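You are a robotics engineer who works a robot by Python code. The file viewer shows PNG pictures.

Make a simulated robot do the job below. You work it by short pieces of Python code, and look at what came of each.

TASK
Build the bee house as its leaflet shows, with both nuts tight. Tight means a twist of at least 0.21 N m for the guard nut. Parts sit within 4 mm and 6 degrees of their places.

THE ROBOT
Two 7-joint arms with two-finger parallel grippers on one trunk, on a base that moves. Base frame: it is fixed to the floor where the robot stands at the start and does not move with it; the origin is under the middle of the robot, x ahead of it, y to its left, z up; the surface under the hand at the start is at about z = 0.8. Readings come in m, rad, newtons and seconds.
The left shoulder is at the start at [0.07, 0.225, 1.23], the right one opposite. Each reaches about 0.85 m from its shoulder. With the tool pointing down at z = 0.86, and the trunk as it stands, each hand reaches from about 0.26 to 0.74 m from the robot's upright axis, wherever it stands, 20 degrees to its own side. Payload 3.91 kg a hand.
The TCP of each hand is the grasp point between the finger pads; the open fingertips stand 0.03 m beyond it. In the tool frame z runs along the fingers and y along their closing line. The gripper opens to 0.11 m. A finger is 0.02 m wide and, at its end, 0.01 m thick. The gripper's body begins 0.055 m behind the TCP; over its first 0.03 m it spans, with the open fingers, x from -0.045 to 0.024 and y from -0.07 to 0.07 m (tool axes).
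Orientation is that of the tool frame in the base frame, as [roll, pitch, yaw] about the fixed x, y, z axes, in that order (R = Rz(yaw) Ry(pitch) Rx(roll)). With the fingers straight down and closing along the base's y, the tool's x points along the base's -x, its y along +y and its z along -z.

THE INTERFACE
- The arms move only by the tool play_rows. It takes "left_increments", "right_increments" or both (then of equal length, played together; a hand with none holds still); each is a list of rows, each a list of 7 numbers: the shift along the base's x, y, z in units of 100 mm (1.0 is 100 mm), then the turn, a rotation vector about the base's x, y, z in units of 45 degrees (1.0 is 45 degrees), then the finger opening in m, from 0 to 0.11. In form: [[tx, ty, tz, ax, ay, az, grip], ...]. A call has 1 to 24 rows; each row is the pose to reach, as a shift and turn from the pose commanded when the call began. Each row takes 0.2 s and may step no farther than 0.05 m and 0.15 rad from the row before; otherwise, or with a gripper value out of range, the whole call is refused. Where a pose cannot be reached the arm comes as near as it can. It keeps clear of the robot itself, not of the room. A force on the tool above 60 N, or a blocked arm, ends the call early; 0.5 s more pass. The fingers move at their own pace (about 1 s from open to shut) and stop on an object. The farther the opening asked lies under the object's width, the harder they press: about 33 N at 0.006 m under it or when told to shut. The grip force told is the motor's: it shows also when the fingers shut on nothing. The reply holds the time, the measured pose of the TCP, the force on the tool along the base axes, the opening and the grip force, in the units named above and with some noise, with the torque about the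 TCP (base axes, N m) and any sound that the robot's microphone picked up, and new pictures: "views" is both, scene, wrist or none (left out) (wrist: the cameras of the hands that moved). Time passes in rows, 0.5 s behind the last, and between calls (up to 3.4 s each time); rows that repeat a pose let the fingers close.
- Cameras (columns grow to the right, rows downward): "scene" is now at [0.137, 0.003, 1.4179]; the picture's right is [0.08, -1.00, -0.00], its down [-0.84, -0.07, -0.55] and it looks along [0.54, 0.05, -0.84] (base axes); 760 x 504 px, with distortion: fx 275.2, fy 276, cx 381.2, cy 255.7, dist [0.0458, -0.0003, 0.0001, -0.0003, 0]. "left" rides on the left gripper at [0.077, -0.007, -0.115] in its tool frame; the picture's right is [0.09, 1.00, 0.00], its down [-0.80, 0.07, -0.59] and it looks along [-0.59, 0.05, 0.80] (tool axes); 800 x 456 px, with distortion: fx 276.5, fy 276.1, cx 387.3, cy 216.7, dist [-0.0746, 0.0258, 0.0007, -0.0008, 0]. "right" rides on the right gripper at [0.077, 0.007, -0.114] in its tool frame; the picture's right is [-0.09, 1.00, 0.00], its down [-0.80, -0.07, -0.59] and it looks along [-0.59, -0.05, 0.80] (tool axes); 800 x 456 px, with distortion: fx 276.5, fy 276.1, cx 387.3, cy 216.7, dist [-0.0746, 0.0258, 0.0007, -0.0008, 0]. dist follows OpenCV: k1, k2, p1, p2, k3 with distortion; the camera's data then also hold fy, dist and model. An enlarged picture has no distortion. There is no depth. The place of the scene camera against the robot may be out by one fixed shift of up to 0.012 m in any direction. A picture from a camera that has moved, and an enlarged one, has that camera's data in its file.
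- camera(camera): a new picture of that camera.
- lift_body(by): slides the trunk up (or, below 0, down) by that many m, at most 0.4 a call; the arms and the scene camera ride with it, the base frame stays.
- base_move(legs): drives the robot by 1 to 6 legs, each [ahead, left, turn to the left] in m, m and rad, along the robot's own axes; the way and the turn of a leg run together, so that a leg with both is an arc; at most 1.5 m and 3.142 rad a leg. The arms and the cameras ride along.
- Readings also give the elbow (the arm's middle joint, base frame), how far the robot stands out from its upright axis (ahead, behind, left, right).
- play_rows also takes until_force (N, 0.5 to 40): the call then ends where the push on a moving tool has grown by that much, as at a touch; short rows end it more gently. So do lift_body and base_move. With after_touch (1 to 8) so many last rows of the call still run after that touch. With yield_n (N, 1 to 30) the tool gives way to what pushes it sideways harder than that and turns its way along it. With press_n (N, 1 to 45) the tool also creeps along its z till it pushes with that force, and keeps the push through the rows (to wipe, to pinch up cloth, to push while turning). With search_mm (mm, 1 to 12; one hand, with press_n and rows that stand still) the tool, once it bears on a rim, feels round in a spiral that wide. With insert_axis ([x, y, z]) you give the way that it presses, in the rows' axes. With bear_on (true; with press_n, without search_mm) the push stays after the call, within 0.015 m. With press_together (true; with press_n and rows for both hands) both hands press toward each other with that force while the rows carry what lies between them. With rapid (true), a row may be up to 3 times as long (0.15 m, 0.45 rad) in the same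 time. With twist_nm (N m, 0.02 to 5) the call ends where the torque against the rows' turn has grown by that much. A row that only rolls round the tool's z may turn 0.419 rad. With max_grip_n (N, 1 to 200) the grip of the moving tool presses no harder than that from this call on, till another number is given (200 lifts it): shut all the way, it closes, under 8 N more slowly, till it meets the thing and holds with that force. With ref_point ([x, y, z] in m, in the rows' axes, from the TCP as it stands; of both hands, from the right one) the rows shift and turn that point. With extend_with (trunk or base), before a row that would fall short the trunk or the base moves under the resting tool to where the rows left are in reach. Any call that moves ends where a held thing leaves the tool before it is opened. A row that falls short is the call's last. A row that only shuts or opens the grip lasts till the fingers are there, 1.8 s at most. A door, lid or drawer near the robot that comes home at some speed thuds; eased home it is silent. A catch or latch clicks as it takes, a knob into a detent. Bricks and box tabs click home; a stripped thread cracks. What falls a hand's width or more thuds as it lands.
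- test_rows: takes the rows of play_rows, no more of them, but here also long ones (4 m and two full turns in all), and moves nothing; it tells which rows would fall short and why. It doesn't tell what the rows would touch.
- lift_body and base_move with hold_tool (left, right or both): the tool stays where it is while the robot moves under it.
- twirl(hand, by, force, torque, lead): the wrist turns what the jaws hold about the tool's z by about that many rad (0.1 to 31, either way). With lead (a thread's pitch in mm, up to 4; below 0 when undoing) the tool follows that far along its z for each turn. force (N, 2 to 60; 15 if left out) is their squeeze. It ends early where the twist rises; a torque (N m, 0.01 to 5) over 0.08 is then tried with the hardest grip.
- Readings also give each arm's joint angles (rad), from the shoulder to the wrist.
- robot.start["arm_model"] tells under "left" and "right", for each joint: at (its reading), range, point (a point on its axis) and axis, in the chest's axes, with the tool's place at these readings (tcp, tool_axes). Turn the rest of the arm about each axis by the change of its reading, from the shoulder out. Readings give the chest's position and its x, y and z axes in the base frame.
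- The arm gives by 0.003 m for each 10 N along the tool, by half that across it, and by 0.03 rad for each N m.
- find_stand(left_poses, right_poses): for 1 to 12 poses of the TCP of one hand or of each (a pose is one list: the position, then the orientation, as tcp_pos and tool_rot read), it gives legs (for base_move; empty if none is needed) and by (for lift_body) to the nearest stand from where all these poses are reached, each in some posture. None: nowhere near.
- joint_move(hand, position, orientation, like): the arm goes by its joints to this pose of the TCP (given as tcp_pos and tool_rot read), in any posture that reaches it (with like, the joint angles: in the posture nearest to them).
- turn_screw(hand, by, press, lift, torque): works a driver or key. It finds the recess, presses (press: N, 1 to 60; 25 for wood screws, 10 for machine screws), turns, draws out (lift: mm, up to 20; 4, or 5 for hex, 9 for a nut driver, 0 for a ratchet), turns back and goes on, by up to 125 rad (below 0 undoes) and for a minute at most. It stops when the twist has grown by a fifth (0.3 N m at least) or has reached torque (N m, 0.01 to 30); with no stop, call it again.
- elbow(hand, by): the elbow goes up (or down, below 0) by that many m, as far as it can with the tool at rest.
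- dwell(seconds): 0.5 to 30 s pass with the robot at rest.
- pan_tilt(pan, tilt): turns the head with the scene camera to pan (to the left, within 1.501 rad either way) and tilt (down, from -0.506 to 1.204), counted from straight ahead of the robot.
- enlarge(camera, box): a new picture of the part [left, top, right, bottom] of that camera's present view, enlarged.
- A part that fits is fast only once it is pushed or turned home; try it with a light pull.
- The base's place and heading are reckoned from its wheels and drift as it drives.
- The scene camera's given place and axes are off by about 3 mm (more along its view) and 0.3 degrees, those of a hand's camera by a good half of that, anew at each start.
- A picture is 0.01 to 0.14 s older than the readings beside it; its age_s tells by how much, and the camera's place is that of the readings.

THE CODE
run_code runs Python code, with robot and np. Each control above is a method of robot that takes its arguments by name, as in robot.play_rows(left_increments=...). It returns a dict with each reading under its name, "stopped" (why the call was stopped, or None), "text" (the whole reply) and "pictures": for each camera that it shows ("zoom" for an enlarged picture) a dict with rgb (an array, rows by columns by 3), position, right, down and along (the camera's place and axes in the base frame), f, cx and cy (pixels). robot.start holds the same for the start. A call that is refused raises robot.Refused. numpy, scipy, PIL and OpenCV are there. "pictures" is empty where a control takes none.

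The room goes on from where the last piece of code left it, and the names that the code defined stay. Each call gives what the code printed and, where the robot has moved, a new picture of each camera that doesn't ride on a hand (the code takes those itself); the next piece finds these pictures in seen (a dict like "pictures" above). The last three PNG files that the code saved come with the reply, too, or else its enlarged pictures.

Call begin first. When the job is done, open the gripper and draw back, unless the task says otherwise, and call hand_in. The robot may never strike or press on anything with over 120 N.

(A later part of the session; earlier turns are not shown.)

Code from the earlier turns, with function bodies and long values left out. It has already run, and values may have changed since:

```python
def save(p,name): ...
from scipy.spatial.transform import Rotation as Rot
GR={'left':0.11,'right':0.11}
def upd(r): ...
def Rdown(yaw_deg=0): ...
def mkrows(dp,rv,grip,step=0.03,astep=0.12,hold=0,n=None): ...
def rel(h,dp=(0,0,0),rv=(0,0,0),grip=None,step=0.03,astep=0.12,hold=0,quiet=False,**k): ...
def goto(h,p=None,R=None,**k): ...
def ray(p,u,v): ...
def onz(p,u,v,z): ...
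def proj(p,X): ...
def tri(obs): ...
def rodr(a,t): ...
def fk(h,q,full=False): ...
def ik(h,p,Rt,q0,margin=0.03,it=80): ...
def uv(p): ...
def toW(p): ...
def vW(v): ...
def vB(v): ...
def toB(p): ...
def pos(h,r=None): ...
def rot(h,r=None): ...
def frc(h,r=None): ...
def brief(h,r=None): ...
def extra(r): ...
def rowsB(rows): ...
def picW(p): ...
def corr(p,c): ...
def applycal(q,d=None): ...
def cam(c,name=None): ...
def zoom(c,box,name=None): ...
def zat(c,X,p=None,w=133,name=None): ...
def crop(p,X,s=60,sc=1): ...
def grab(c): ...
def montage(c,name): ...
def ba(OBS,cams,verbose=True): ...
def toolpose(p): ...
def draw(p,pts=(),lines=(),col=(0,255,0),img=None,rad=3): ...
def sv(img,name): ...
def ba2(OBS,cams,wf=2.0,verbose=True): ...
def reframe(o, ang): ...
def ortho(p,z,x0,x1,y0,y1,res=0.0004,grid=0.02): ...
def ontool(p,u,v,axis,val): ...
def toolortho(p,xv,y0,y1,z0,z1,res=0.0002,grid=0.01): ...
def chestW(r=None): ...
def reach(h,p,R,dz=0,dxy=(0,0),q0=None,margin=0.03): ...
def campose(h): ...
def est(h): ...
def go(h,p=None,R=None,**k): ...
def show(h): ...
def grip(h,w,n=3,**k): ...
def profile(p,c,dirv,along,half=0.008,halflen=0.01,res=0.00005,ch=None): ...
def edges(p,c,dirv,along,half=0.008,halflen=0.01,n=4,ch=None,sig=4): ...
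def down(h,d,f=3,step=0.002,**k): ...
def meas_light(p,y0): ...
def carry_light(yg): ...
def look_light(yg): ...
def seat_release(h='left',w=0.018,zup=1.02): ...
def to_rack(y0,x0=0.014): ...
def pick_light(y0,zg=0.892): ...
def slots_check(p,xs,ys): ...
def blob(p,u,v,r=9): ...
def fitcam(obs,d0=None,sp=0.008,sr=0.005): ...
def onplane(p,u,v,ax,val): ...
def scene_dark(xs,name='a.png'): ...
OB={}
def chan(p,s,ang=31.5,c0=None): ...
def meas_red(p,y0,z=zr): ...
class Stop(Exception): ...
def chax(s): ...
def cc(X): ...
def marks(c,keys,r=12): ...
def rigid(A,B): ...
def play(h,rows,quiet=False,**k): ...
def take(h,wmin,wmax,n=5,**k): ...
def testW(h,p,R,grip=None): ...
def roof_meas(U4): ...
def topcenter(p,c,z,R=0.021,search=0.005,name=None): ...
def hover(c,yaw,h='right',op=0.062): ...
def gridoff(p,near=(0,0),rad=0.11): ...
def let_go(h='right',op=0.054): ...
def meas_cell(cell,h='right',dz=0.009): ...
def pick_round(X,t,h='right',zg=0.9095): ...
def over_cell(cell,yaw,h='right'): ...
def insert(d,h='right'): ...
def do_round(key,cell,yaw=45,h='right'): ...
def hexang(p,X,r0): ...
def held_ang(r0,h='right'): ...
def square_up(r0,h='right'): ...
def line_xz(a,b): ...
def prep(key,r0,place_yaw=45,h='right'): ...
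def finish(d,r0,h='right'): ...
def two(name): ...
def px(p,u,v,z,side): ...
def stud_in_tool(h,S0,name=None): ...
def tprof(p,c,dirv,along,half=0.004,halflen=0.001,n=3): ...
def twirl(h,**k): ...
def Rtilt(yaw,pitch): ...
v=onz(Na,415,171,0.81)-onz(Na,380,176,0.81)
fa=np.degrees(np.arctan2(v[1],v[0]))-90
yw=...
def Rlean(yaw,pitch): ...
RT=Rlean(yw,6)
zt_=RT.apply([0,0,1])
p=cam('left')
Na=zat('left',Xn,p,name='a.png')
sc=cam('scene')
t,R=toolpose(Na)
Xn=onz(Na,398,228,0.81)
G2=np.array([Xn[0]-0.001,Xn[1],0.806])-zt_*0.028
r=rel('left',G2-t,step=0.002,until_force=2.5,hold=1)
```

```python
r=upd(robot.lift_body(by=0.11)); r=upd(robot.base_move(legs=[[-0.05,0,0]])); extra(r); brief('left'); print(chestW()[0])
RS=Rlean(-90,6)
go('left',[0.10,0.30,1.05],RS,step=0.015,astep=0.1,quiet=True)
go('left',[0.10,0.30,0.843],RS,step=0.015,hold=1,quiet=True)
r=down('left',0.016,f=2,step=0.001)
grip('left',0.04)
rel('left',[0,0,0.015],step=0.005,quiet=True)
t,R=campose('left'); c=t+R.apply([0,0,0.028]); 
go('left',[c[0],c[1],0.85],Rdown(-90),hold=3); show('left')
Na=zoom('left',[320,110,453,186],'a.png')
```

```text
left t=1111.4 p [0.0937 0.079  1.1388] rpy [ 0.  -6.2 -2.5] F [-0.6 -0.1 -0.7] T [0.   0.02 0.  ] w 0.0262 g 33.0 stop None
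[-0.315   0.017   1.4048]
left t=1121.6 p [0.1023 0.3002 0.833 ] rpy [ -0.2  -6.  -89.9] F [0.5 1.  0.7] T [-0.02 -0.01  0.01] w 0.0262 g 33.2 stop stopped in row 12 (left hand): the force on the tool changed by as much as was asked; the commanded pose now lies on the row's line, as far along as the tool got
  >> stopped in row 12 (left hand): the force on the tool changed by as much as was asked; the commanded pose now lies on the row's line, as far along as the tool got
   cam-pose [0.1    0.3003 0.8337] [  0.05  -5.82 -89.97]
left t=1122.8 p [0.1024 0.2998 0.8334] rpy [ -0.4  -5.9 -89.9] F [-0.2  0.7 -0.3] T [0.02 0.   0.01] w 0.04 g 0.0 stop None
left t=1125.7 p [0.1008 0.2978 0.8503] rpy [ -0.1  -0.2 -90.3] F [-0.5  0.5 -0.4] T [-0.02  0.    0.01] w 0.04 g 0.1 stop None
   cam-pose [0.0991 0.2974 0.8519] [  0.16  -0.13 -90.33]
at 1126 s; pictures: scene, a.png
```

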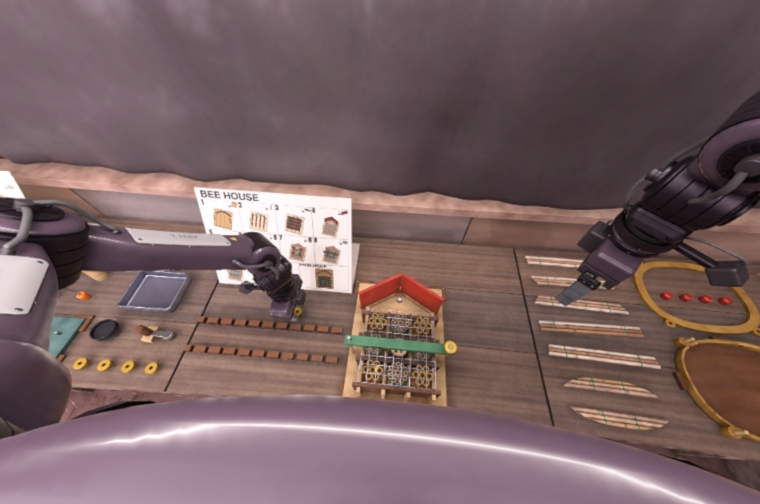

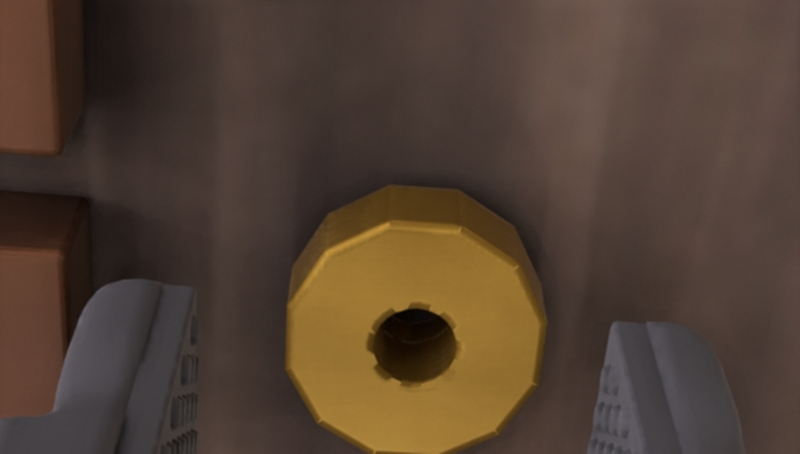

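```python
t,R=toolpose(Na); Xn=onz(Na,414,344,0.81); print(Xn,t,ontool(Na,414,344,2,t[2]-0.81))
rel('left',np.array([Xn[0],Xn[1],0.838])-t,(Rdown(-90)*R.inv()).as_rotvec(),step=0.004,hold=2,quiet=True)
r=down('left',0.014,f=2.5,step=0.001); zb=est('left')[0][2]; print('touch',zb)
rel('left',[0,0,0.0025],hold=2); show('left')
Nb=zoom('left',[320,130,453,206],'a.png')
```

```text
[0.1011 0.2968 0.81  ] [0.0991 0.2974 0.8519] [-0.0005  0.0018  0.0419]
left t=1129.2 p [0.103  0.2959 0.8303] rpy [ -0.2  -0.1 -89.8] F [0.1 0.7 0.6] T [-0.03 -0.01  0.  ] w 0.04 g 0.1 stop stopped in row 9 (left hand): the force on the tool changed by as much as was asked; the commanded pose now lies on the row's line, as far along as the tool got
  >> stopped in row 9 (left hand): the force on the tool changed by as much as was asked; the commanded pose now lies on the row's line, as far along as the tool got
   cam-pose [0.1011 0.2976 0.8294] [  0.02   0.04 -89.89]
touch 0.8298283343270371
left t=1129.8 p [0.1028 0.2962 0.833 ] rpy [ -0.2  -0.1 -89.8] F [ 0.4 -0.4 -0.1] T [ 0.01 -0.03  0.01] w 0.04 g 0.0 stop None
   cam-pose [0.1014 0.2966 0.8331] [ -0.06  -0.05 -89.82]
at 1130 s; pictures: scene, a.png
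```

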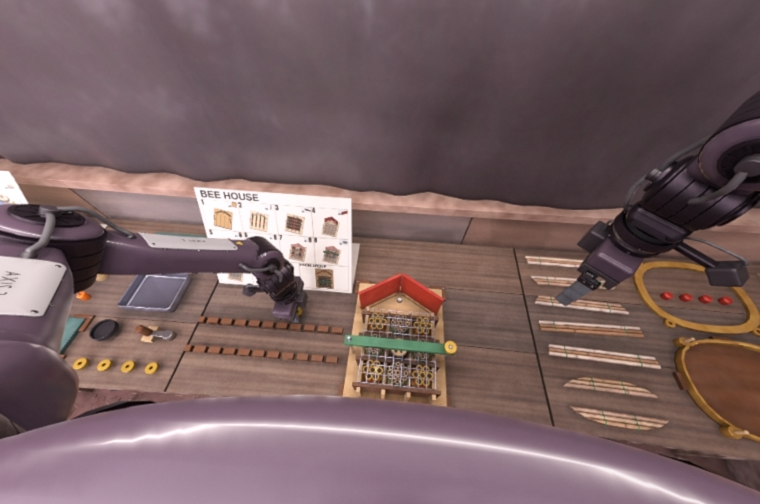

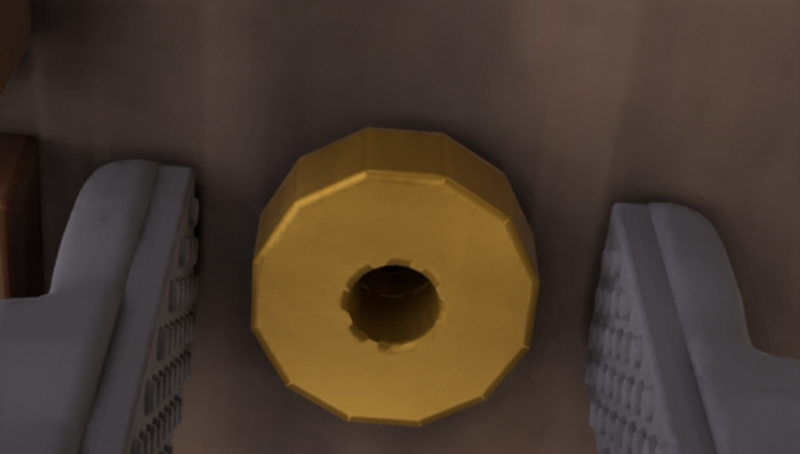

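```python
print('nut in tool',ontool(Nb,393,305,2,0.023))
take('left',0.025,0.030); 
rel('left',[0,0,0.03],step=0.006,hold=1)
YW=-70; ex=Rdown(YW).apply([1,0,0]); ey=Rdown(YW).apply([0,1,0]); SLp=np.array([0,0.1176,0.9463])
go('left',[0.10,0.297,1.01],step=0.015,quiet=True)
go('left',SLp-0.021*ex+[0,0,0.063],Rdown(YW),step=0.015,quiet=True)
go('left',SLp-0.021*ex+[0,0,0.037],Rdown(YW),step=0.008,hold=3); show('left')
Nd=zoom('left',[320,120,453,196],'a.png')
```

```text
nut in tool [-0.     -0.0003  0.023 ]
left t=1131.4 p [0.1028 0.2964 0.8326] rpy [ -0.3  -0.1 -89.8] F [ 1.3  0.  -0.4] T [ 0.01 -0.02 -0.01] w 0.0259 g 32.7 stop None
left t=1132.7 p [0.1011 0.2982 0.8615] rpy [ -0.2  -0.1 -89.8] F [-0.3  0.1  0.2] T [0.   0.   0.01] w 0.0259 g 32.9 stop None
left t=1140.1 p [0.0081 0.0977 0.9837] rpy [ -0.3  -0.1 -69.7] F [-0.1  0.1 -1. ] T [-0.01  0.01  0.  ] w 0.0259 g 33.4 stop None
   cam-pose [0.0073 0.098  0.9844] [ -0.05   0.   -69.65]
at 1140 s; pictures: scene, a.png
```

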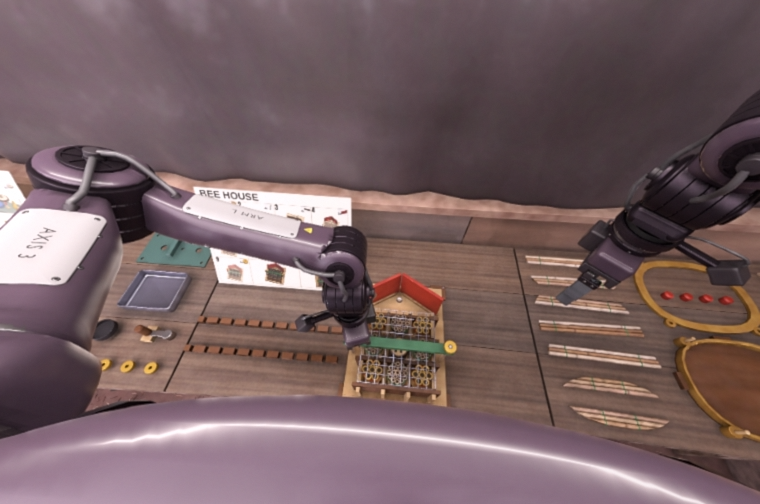

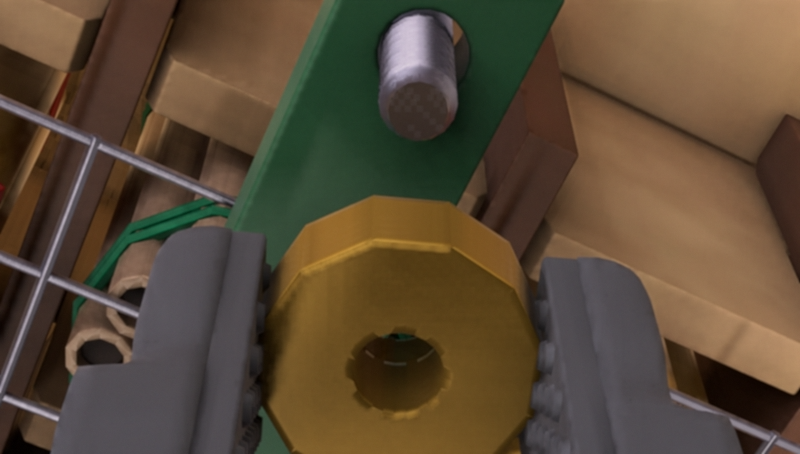

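```python
show('left'); show('right')
t,R=toolpose(Nd); st=ontool(Nd,418,109,2,t[2]-0.9463)
print(t,R,st, ex,ey, GR)
```

```text
cam-pose [0.0073 0.098  0.9844] [ -0.05   0.   -69.65]
   cam-pose [ 0.0818 -0.3022  1.1704] [-0.28 -0.39 49.91]
[0.0073 0.098  0.9844] Rotation.from_matrix(array([[-0.3477,  0.9376, -0.0009],
                            [ 0.9376,  0.3477, -0.0003],
                            [ 0.    , -0.0009, -1.    ]])) [0.0202 0.0003 0.0381] [-0.342   0.9397  0.    ] [0.9397 0.342  0.    ] {'left': 0.0, 'right': 0.09}
at 1140 s; pictures: none, as the robot has not moved
```

```python
t0=pos('left').copy()
d=0.0202*ex+0.0006*ey
rel('left',d,step=0.004,hold=2)
print((pos('left')-t0).round(4),d.round(4)); show('left')
Ne=zoom('left',[320,120,453,196],'Ne.png')
t,R=toolpose(Ne); print(t, (t-toolpose(Nd)[0]).round(4))
two('two.png')
```

```text
left t=1141.9 p [0.0021 0.1171 0.9834] rpy [ -0.3   0.  -69.7] F [-0.2 -1.1 -0.5] T [-0.   -0.03  0.02] w 0.0259 g 32.9 stop None
[-0.0059  0.0193 -0.0003] [-0.0063  0.0192  0.    ]
   cam-pose [0.0002 0.1161 0.9823] [ -0.     0.06 -69.75]
[0.0002 0.1161 0.9823] [-0.0071  0.0181 -0.0021]
at 1142 s; pictures: scene, Ne.png, two.png
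```

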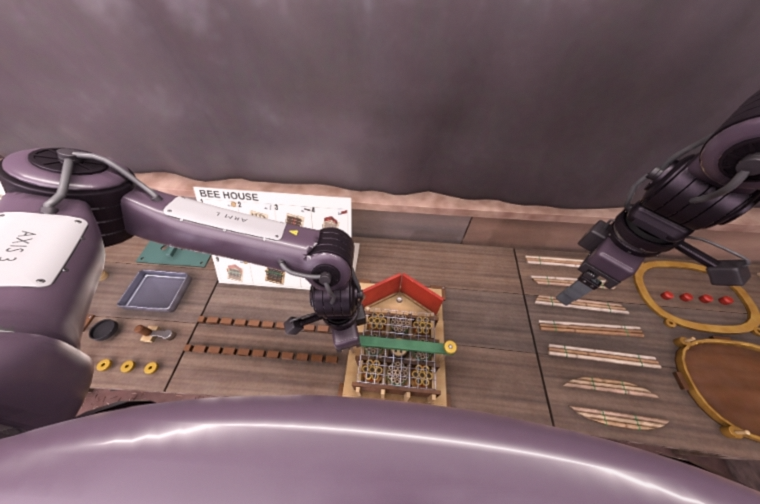

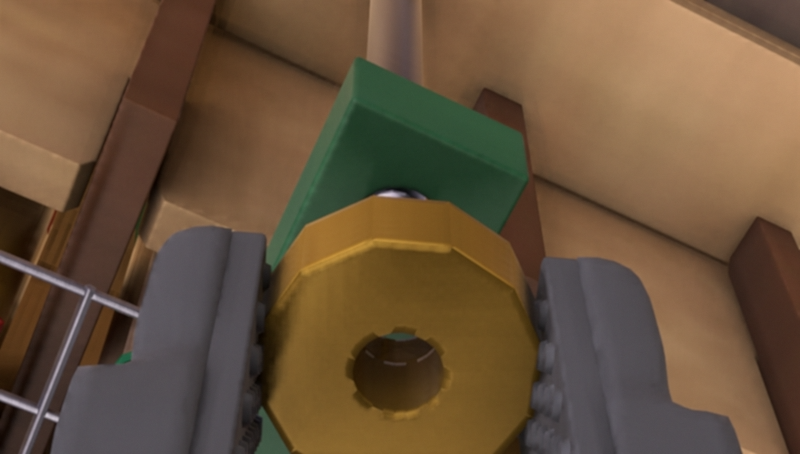

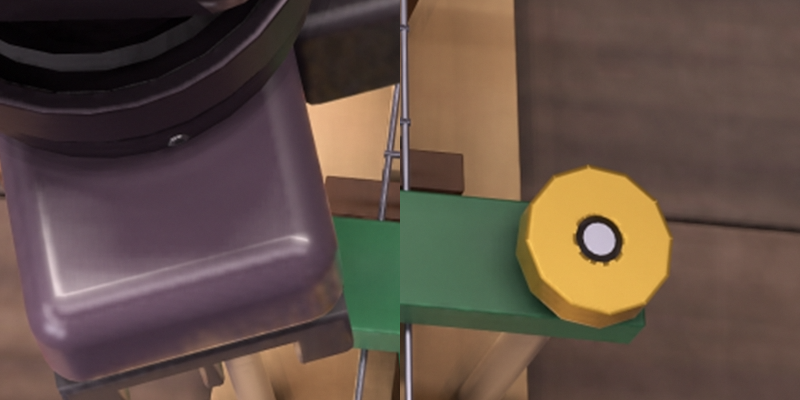

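```python
Ne=zoom('left',[320,120,453,196])
t,R=toolpose(Ne); print(t)
from PIL import Image, ImageDraw
def ptool(p,X):
    t,R=toolpose(p); return proj(p,t+R.apply(X))[0]
im=Image.fromarray(Ne['rgb']); d_=ImageDraw.Draw(im)
for zz in (0.9463,0.9285,0.92,0.90,0.88,0.86):
    u,v=ptool(Ne,[0,-0.0003,t[2]-zz]); print(zz,u,v); d_.ellipse([u-3,v-3,u+3,v+3],outline='red')
for a in np.linspace(0,2*np.pi,24):
    u,v=ptool(Ne,[0.0045*np.cos(a),-0.0003+0.0045*np.sin(a),t[2]-0.9285]); d_.point([u,v],fill='cyan')
im.save('Ne.png')
# previous picture: predicted vs bar hole
t0_,R0_=toolpose(Nd)
print(ontool(Nd,424,55,2,t0_[2]-0.9285))
for i in range(3): show('left')
```

```text
[0.0002 0.1161 0.9823]
0.9463 394.18196332717224 303.52911888415827
0.9285 395.37815050568804 232.07682005791747
0.92 395.88584272289836 201.75064981683806
0.9 396.9476846199237 138.3232482402609
0.88 397.85591677958007 84.07147490501251
0.86 398.6416234047896 37.13856542183089
[0.0197 0.0011 0.0559]
   cam-pose [0.0002 0.1161 0.9823] [ -0.     0.06 -69.75]
   cam-pose [0.0002 0.1161 0.9823] [ -0.     0.06 -69.75]
   cam-pose [0.0002 0.1161 0.9823] [ -0.     0.06 -69.75]
at 1142 s; pictures: Ne.png
```

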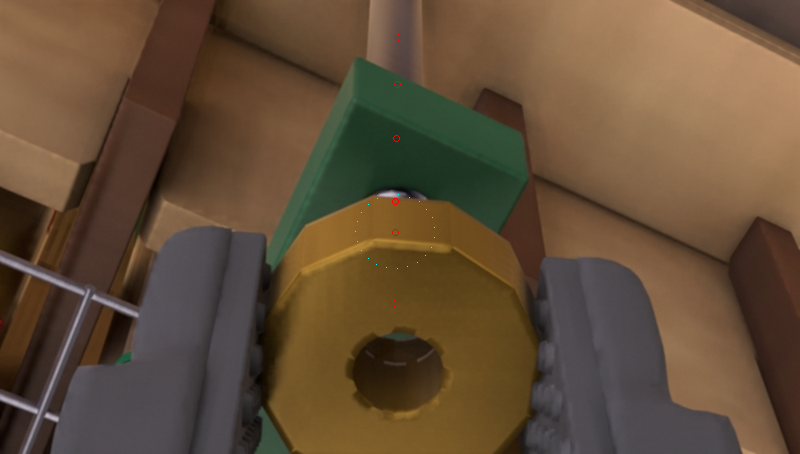

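```python
r=down('left',0.009,f=2.5,step=0.001); extra(r)
zoom('left',[320,120,453,196],'Ne.png')
```

```text
left t=1144.0 p [0.0007 0.1167 0.9799] rpy [ -0.3   0.  -69.7] F [ 0.1 -0.1 -0.4] T [-0.03  0.   -0.02] w 0.0259 g 32.9 stop stopped in row 8 (left hand): the force on the tool changed by as much as was asked; the commanded pose now lies on the row's line, as far along as the tool got
  >> stopped in row 8 (left hand): the force on the tool changed by as much as was asked; the commanded pose now lies on the row's line, as far along as the tool got
   cam-pose [0.0008 0.116  0.9796] [ -0.05   0.03 -69.81]
  >> stopped in row 8 (left hand): the force on the tool changed by as much as was asked; the commanded pose now lies on the row's line, as far along as the tool got
at 1144 s; pictures: scene, Ne.png
```

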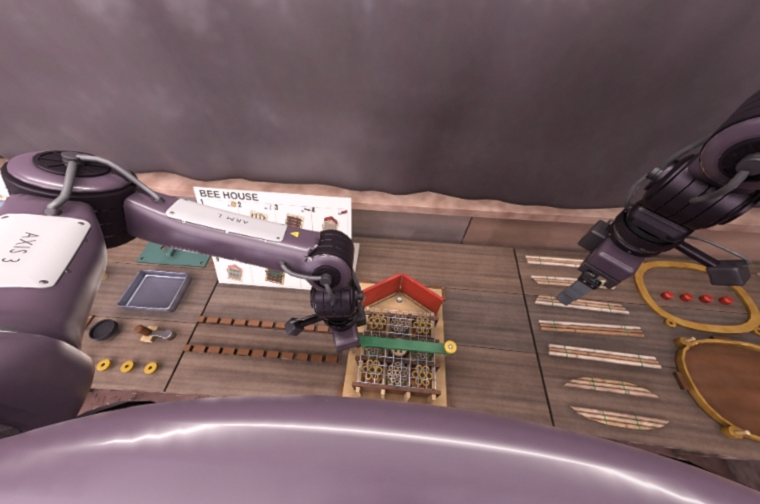

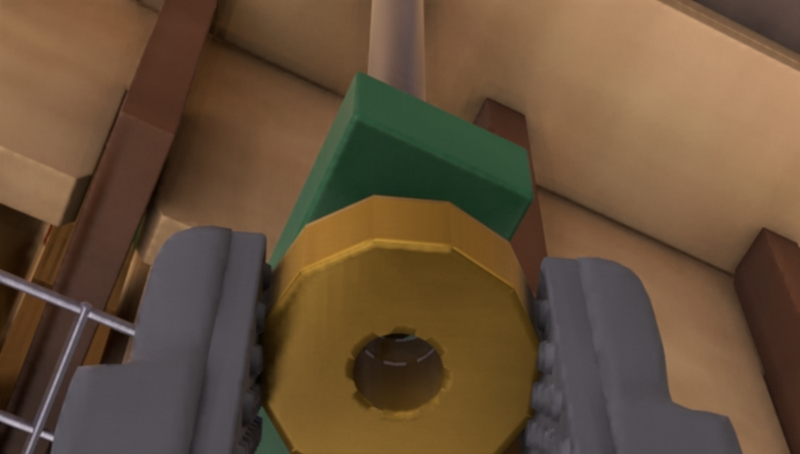

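```python
r=play('left',[[0,0,0,0,0,0,0.0]]*3,press_n=6,search_mm=2); extra(r); show('left')
Nf=zoom('left',[320,120,453,196],'Nf.png')
```

```text
left t=1147.1 p [0.0011 0.1157 0.9676] rpy [ -0.2   0.1 -69.7] F [ 0.  -0.1 -2. ] T [-0.02 -0.    0.  ] w 0.0251 g 33.6 stop stopped in row 3 (left hand): it sank and bears again, or is held from two sides; the commanded pose is now the measured one
  >> the left tool went since the first touch: [-0.0001, -0.0009, -0.0117] | stopped in row 3 (left hand): it sank and bears again, or is held from two sides; the commanded pose is now the measured one
  >> the left tool went since the first touch: [-0.0001, -0.0009, -0.0117] | stopped in row 3 (left hand): it sank and bears again, or is held from two sides; the commanded pose is now the measured one
   cam-pose [0.0003 0.1151 0.9668] [  0.11   0.16 -69.8 ]
at 1147 s; pictures: scene, Nf.png
```

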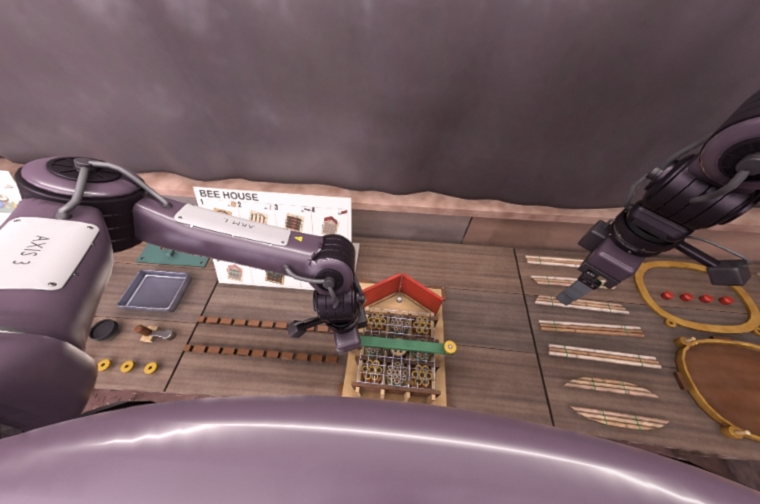

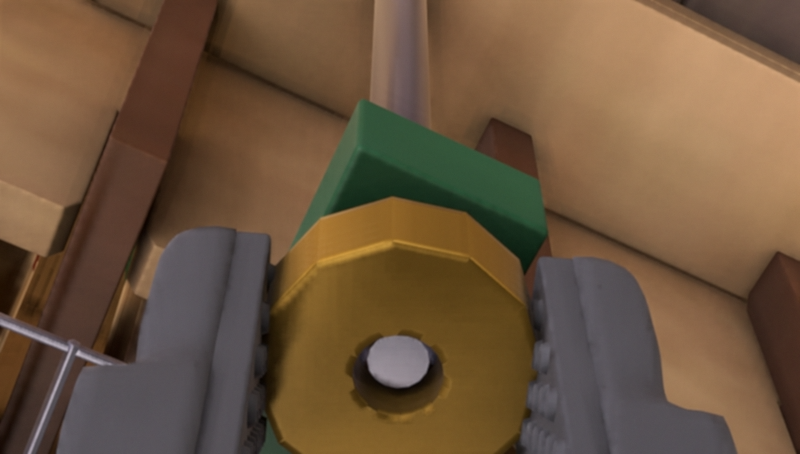

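```python
t,R=toolpose(Nf)
print('tip',ontool(Nf,398,362,0,0.0),'nut top',ontool(Nf,399,376,0,0.0), 'tipW', onz(Nf,398,362,0.9463))
print(testW('left',pos('left'),Rdown(-250)) if False else '')
rows=[[0,0,0,0,0,-(i+1)*(180/18)/45,0.0] for i in range(18)]
r=play('left',rows,press_n=4,twist_nm=0.12); extra(r); show('left')
Ng=zoom('left',[320,120,453,196],'Ng.png')
```

```text
tip [0.     0.0002 0.0235] nut top [0.     0.0003 0.0207] tipW [-0.0002  0.1167  0.9463]

left t=1151.1 p [0.0003 0.1189 0.9656] rpy [ -0.2  -0.3 110.3] F [-3.2  6.4  3.7] T [ 0.12 -0.03  0.01] w 0.0251 g 33.0 stop None
   cam-pose [-0.001   0.1189  0.9647] [  0.04  -0.36 110.26]
at 1151 s; pictures: scene, Ng.png
```

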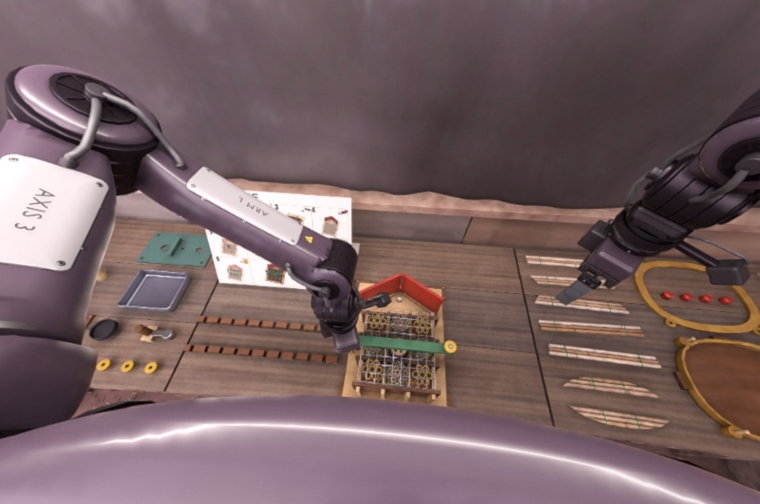

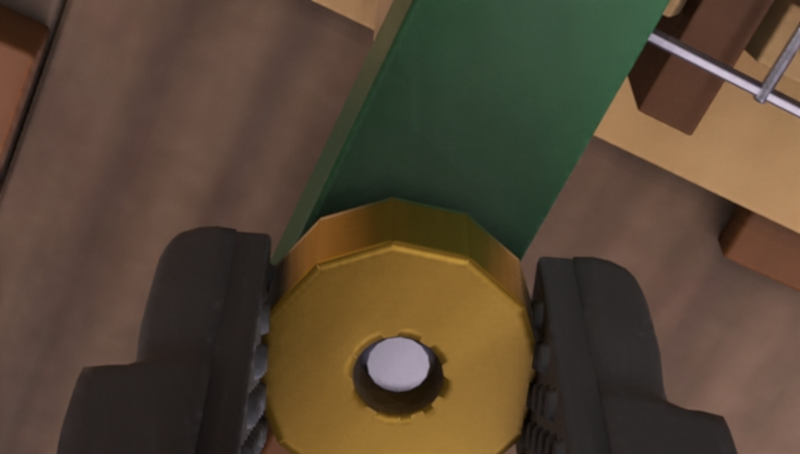

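```python
rel('left',[-0.0005,0.001,0.0005],hold=3)
grip('left',0.036,4); show('left')
Nh=zoom('left',[320,120,453,196],'Nh.png')
```

```text
left t=1152.0 p [0.0004 0.1189 0.9656] rpy [ -0.2  -0.2 110.2] F [-3.2  4.1  2.8] T [ 0.11 -0.02  0.01] w 0.0251 g 32.9 stop None
left t=1153.9 p [0.0008 0.1187 0.9656] rpy [ -0.2  -0.3 110.1] F [-0.6  0.6  0.1] T [ 0.   -0.02 -0.01] w 0.0363 g 0.0 stop None
   cam-pose [-0.0006  0.1186  0.9648] [  0.08  -0.39 110.08]
at 1154 s; pictures: scene, Nh.png
```

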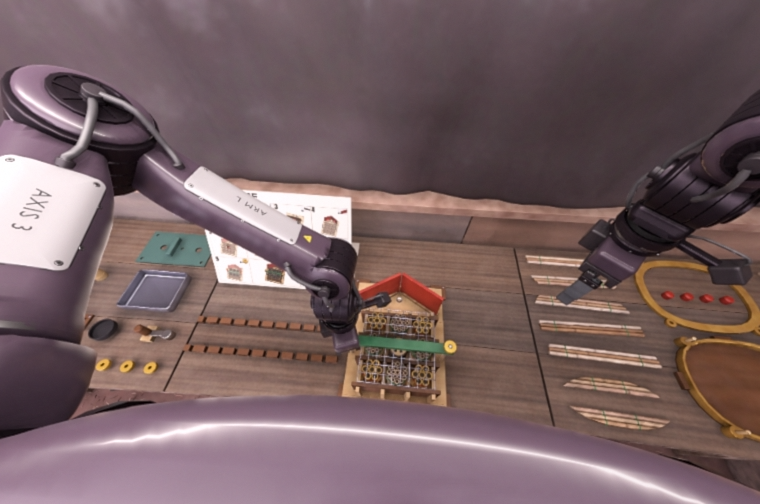

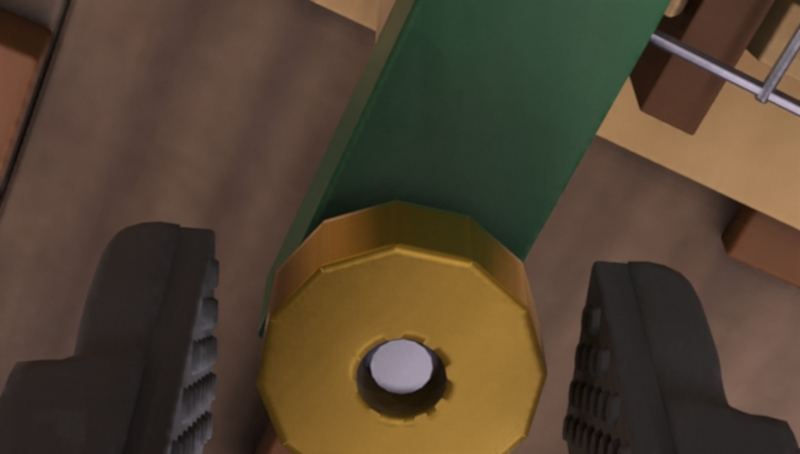

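```python
print('nut top',ontool(Nh,402,379,0,0.0),'nut bottom edge',ontool(Nh,398,201,0,0.0137),'top edge',ontool(Nh,398,245,0,0.0137),'ftip',ontool(Nh,600,262,0,0.01))
grip('left',0.044,3)
rel('left',[0,0,0.001],[0,0,np.radians(90)],astep=0.3,hold=2); show('left')
Ni=zoom('left',[320,130,453,206],'Ni.png')
```

```text
nut top [0.     0.0006 0.0202] nut bottom edge [ 0.0137 -0.001   0.0306] top edge [ 0.0137 -0.001   0.0206] ftip [0.01   0.0191 0.0286]
left t=1155.0 p [0.0008 0.1186 0.9657] rpy [ -0.2  -0.4 110. ] F [ 0.4 -0.6  0.4] T [ 0.03 -0.   -0.02] w 0.0439 g 0.0 stop None
left t=1156.7 p [0.0005 0.1173 0.9663] rpy [  -0.2   -0.1 -159.5] F [-1.4  0.7 -0.6] T [ 0.    0.   -0.02] w 0.0439 g 0.0 stop None
   cam-pose [-0.0019  0.1159  0.9669] [   0.09   -0.07 -159.6 ]
at 1157 s; pictures: scene, Ni.png
```

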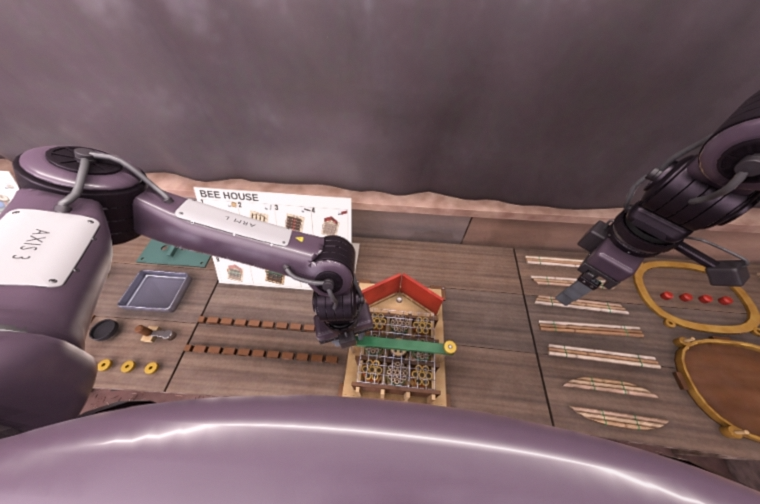

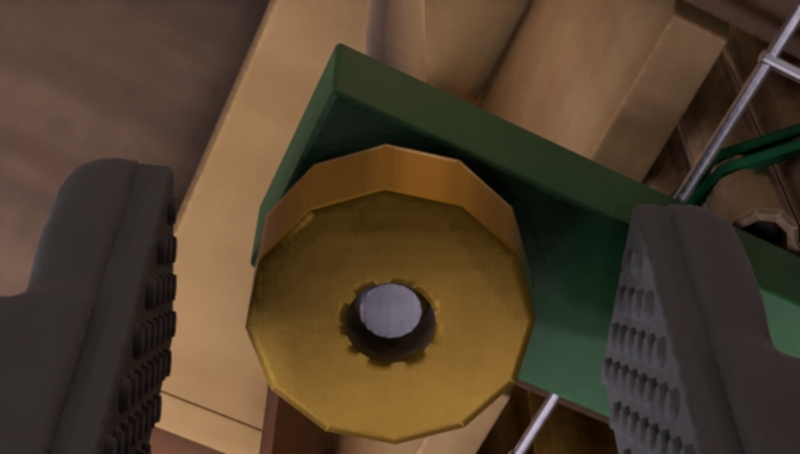

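```python
t,R=toolpose(Ni)
print('tip',ontool(Ni,390,311,2,t[2]-0.9435),ontool(Ni,390,311,0,0),'top',ontool(Ni,390,321,0,0.0),'bottom edge',ontool(Ni,387,146,0,0.0137))
grip('left',0.036,3)
r=twirl('left',by=6.3,force=12,lead=1.25)
Nj=zoom('left',[320,130,453,206],'Nj.png')
```

```text
tip [-0.001  -0.0006  0.0234] [ 0.     -0.0006  0.0217] top [ 0.     -0.0006  0.0197] bottom edge [ 0.0137 -0.0021  0.0291]
left t=1157.9 p [0.0011 0.1168 0.9664] rpy [  -0.3   -0.2 -159.6] F [-0.7  0.3  1.2] T [-0.03  0.02  0.01] w 0.0359 g 0.0 stop None
left t=1177.3 p [0.0006 0.1172 0.9657] rpy [ 0.2 -0.2 20.1] F [0.4 1.1 0.5] T [-0.02 -0.    0.  ] w 0.0397 g 0.0 stop None
  >> fingers rolled: 6.283 | strokes: 3
   cam-pose [-0.0004  0.1175  0.9656] [ 0.45 -0.19 19.94]
at 1177 s; pictures: scene, Nj.png
```

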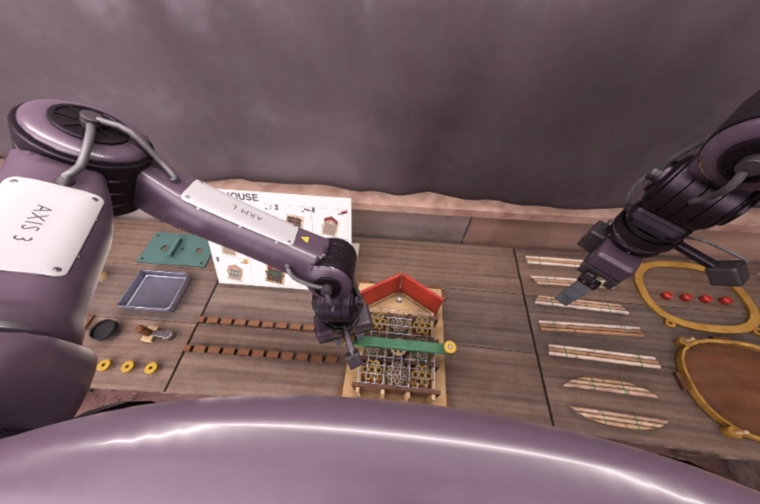

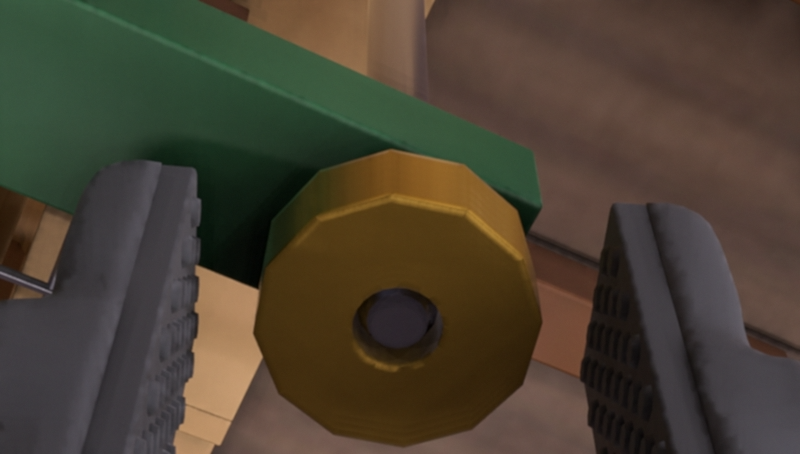

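```python
print('bottom edge',ontool(Nj,392,151,0,0.0137),'top',ontool(Nj,398,326,0,0.0))
rel('left',[0,0,0.002],hold=2); show('left')
r=twirl('left',by=4*6.283,force=12,lead=1.25)
Nk=zoom('left',[320,130,453,206],'Nk.png')
```

```text
bottom edge [ 0.0137 -0.0016  0.0281] top [0.     0.0002 0.0189]
left t=1178.0 p [0.0009 0.1179 0.9688] rpy [ 0.2 -0.2 20.1] F [ 0.8 -0.5  0.5] T [-0.02  0.01  0.  ] w 0.0397 g 0.1 stop None
   cam-pose [0.0016 0.1168 0.9669] [ 0.43 -0.17 19.95]
left t=1238.7 p [-0.0008  0.1177  0.9656] rpy [ 0.3 -0.1 18.9] F [0.4 0.4 0.2] T [-0.02  0.    0.01] w 0.0397 g 0.1 stop None
  >> fingers rolled: 15.708 | strokes: 6
   cam-pose [-0.0003  0.1181  0.9648] [ 0.48 -0.07 18.8 ]
at 1239 s; pictures: scene, Nk.png
```

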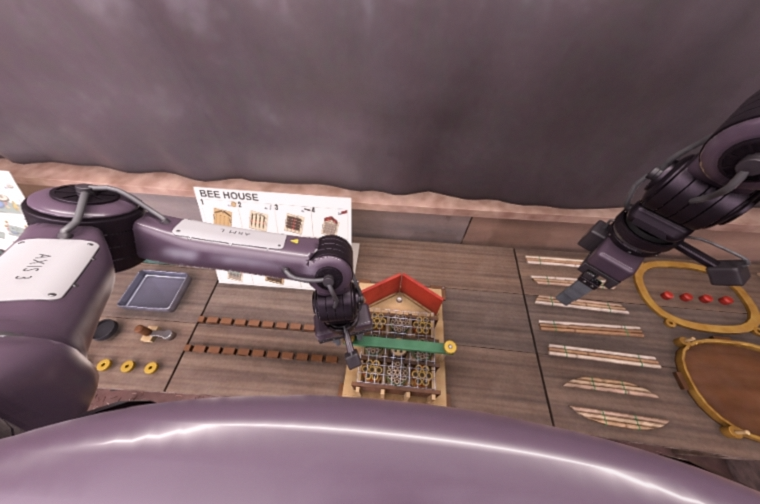

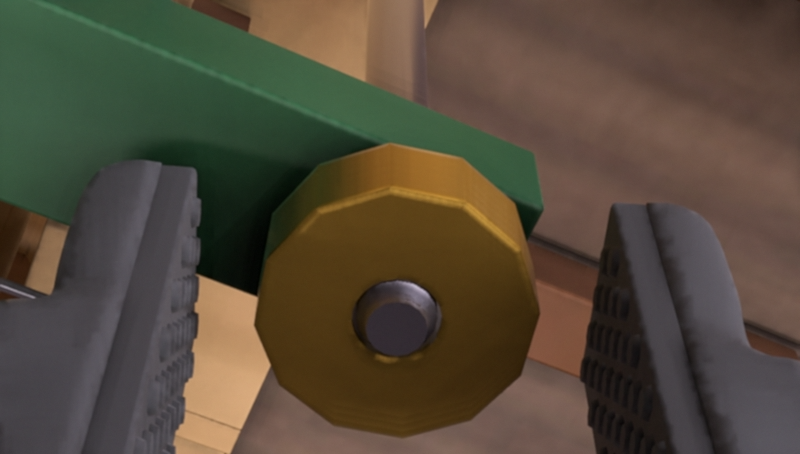

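```python
print('bottom edge',ontool(Nk,391,144,0,0.0137),'top',ontool(Nk,397,317,0,0.0))
rel('left',[0,0,0.001],hold=2); show('left')
r=twirl('left',by=15.7,force=12,lead=1.25)
print(r['text'][-600:])
Nl=zoom('left',[320,130,453,206],'Nl.png')
```

```text
bottom edge [ 0.0137 -0.0017  0.0297] top [0.     0.0001 0.0206]
left t=1239.4 p [-0.0009  0.1176  0.9661] rpy [ 0.3 -0.1 18.9] F [0.9 0.  0.2] T [-0.02 -0.01  0.01] w 0.0397 g 0.0 stop None
   cam-pose [-0.0008  0.1178  0.9666] [ 0.42 -0.03 18.76]
left t=1289.6 p [-0.0007  0.1177  0.9656] rpy [  -0.4    0.6 -121.2] F [ 0.1 -0.2 -0.2] T [-0.01 -0.   -0.03] w 0.04 g 0.1 stop it turns too hard, or the strokes slip, at about 0.32 N m
  >> fingers rolled: 4.538 | strokes: 6 | stopped: it turns too hard, or the strokes slip, at about 0.32 N m
   cam-pose [-0.0011  0.1167  0.9648] [  -0.09    0.54 -121.3 ]
, -0.12, -0.13]
right_ft_torque: [0.0, 0.0, -0.01]
right_grip_width: 0.0899
right_grasp_force: 0.0
right_joint angles: [2.192, 1.248, -2.173, 2.108, -1.461, 0.148, 1.52]
right_elbow: [0.2666, -0.4423, 1.4621]
trunk travel left (down, up): [-0.901, 0.039]
robot x, y, heading: [0.228, 0.0915, -0.25]
stands out: [0.452, 0.265, 0.44, 0.581]
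chest position: [0.2309, 0.0846, 1.4062]
chest axes: [[0.9706, -0.2407, -0.0034], [0.2407, 0.9706, 0.001], [0.0031, -0.0018, 1.0]]
head pan, tilt: [0.086, 0.988]
fingers rolled: 4.538
strokes: 6
stopped: it turns too hard, or the strokes slip, at about 0.32 N m
at 1290 s; pictures: scene, Nl.png
```

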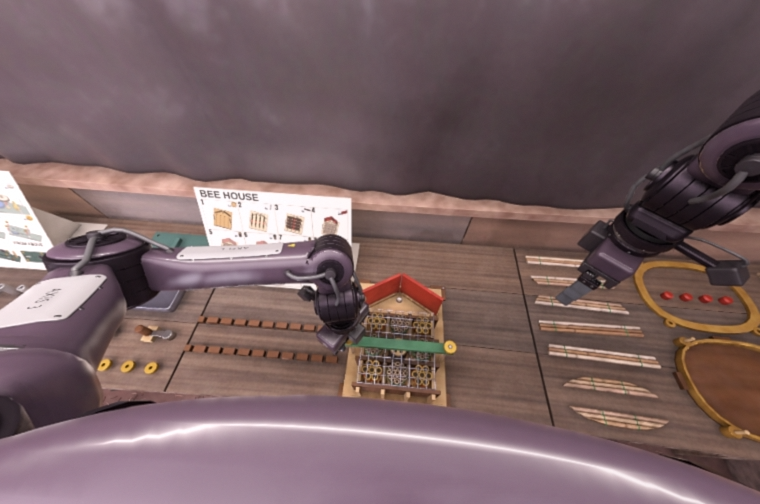

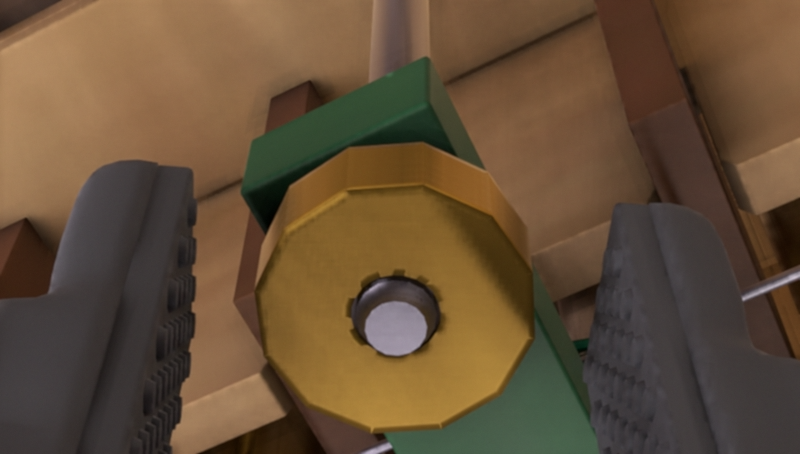

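```python
grip('left',0.06,3)
rel('left',[0,0,0.055])
go('left',[0.0,0.20,1.02],Rdown(-90),hold=2); show('left')
Gl=zat('left',[0,0.1176,0.935],name='Gl.png')
two('two.png')
```

```text
left t=1290.8 p [-0.0007  0.1176  0.9656] rpy [  -0.5    0.6 -121.3] F [-0.2  0.4  0.3] T [-0.03  0.04 -0.01] w 0.0602 g 0.0 stop None
left t=1291.7 p [0.0019 0.1172 1.0195] rpy [  -0.4    0.7 -121.2] F [ 0.1 -0.6 -0.5] T [ 0.01 -0.03 -0.01] w 0.0602 g 0.0 stop None
left t=1293.4 p [-0.0006  0.1999  1.0193] rpy [ -0.3   0.  -89.7] F [-0.1 -0.3  0.9] T [-0.03  0.02  0.  ] w 0.0602 g 0.0 stop None
   cam-pose [-0.0012  0.2     1.0198] [  0.06  -0.02 -89.7 ]
at 1293 s; pictures: scene, Gl.png, two.png
```

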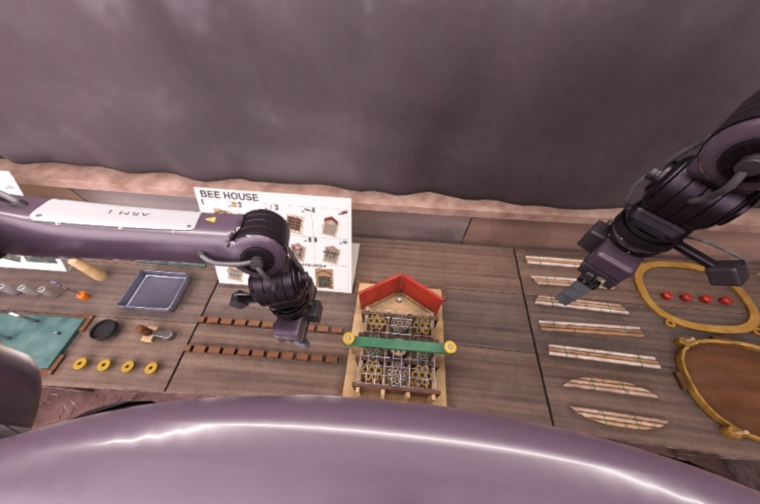

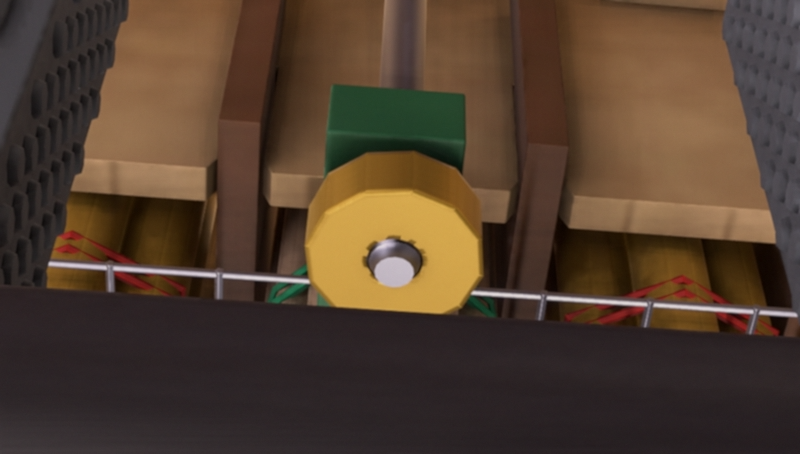

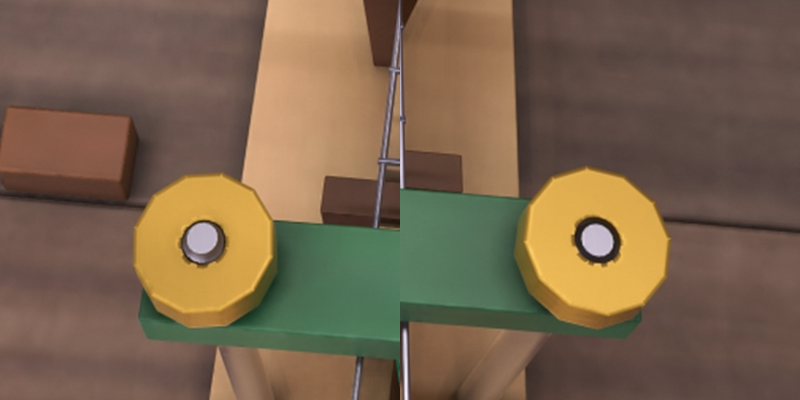

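```python
Rs=Rot.from_rotvec([np.radians(-58),0,0])*Rdown(-90)
print(testW('left',[0,0.215,1.02],Rs))
print(testW('left',[0,0.215,0.945],Rs))
print(robot.start['arm_model']['left'])
```

```text
every row is in reach
None
every row is in reach
None
{'at': [2.22739, 0.66427, -1.99282, 1.79839, -1.46346, 0.48712, 2.62288], 'range': [[-1.15192, 2.96706], [-0.40143, 2.56563], [-2.56563, 2.56563], [0.03491, 2.51327], [-1.46608, 1.46608], [-2.00713, 2.00713], [-3.00197, 3.00197]], 'point': [[0.0614, 0.158, -0.0001], [0.0614, 0.228, -0.0002], [0.1172, 0.2836, 0.0433], [0.2614, 0.3989, 0.1453], [0.4298, 0.1686, 0.1308], [0.4612, 0.1857, 0.0649], [0.4619, 0.1855, 0.0099]], 'axis': [[0.0, -1.0, 0.0024], [-0.616, 0.0019, 0.7877], [-0.6202, -0.6177, -0.4835], [0.363, 0.3204, -0.875], [-0.7612, -0.4396, -0.4768], [-0.4955, 0.8686, -0.0099], [-0.0135, 0.0037, 0.9999]], 'slides': [False, False, False, False, False, False, False], 'tcp': [0.4637, 0.185, -0.1251], 'tool_axes': [[-0.9999, 0.0002, -0.0135], [0.0002, 1.0, -0.0037], [0.0135, -0.0037, -0.9999]]}
at 1293 s; pictures: scene
```

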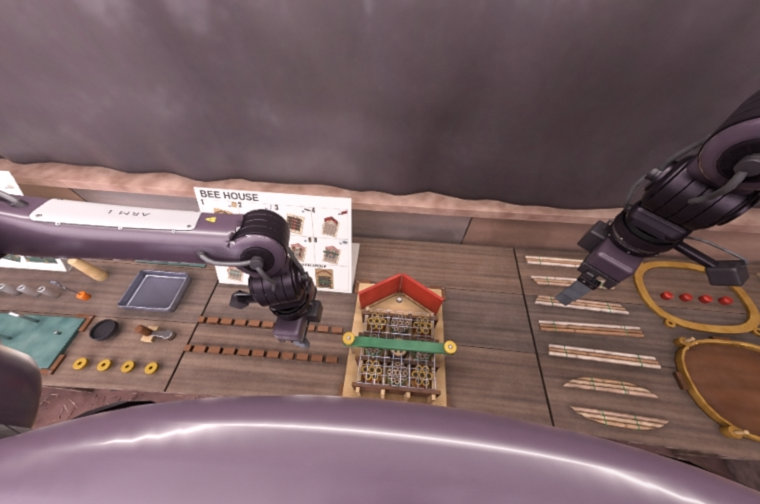

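```python
print('leaflet base',onz(seen['scene'] if False else cam('scene'),300,290,0.80))
grip('left',0.09,3)
go('left',[0,0.215,1.02],Rs,hold=1)
go('left',[0,0.205,0.945],Rs,step=0.015,hold=2); show('left')
p=cam('left','pl.png'); print(p['position'])
Gl=zat('left',[0,0.1176,0.932],p=p,name='Gl.png')
```

```text
leaflet base [0.1773 0.3138 0.8   ]
left t=1294.6 p [-0.0006  0.1998  1.0196] rpy [ -0.3   0.  -89.7] F [ 0.1 -0.7  1.1] T [0.   0.03 0.  ] w 0.0901 g 0.0 stop None
left t=1297.1 p [0.0006 0.2167 1.0195] rpy [  0.1 -58.3 -90.3] F [ 0.1 -0.3  0.1] T [-0.01  0.02 -0.01] w 0.0901 g 0.0 stop None
left t=1298.7 p [0.0005 0.2053 0.9444] rpy [ -0.1 -57.8 -90.1] F [0.3 0.1 0. ] T [0.   0.   0.02] w 0.0901 g 0.0 stop None
   cam-pose [-0.0013  0.2043  0.945 ] [  0.12 -57.83 -90.18]
[-0.0067  0.3448  0.9424]
at 1299 s; pictures: scene, pl.png, Gl.png
```

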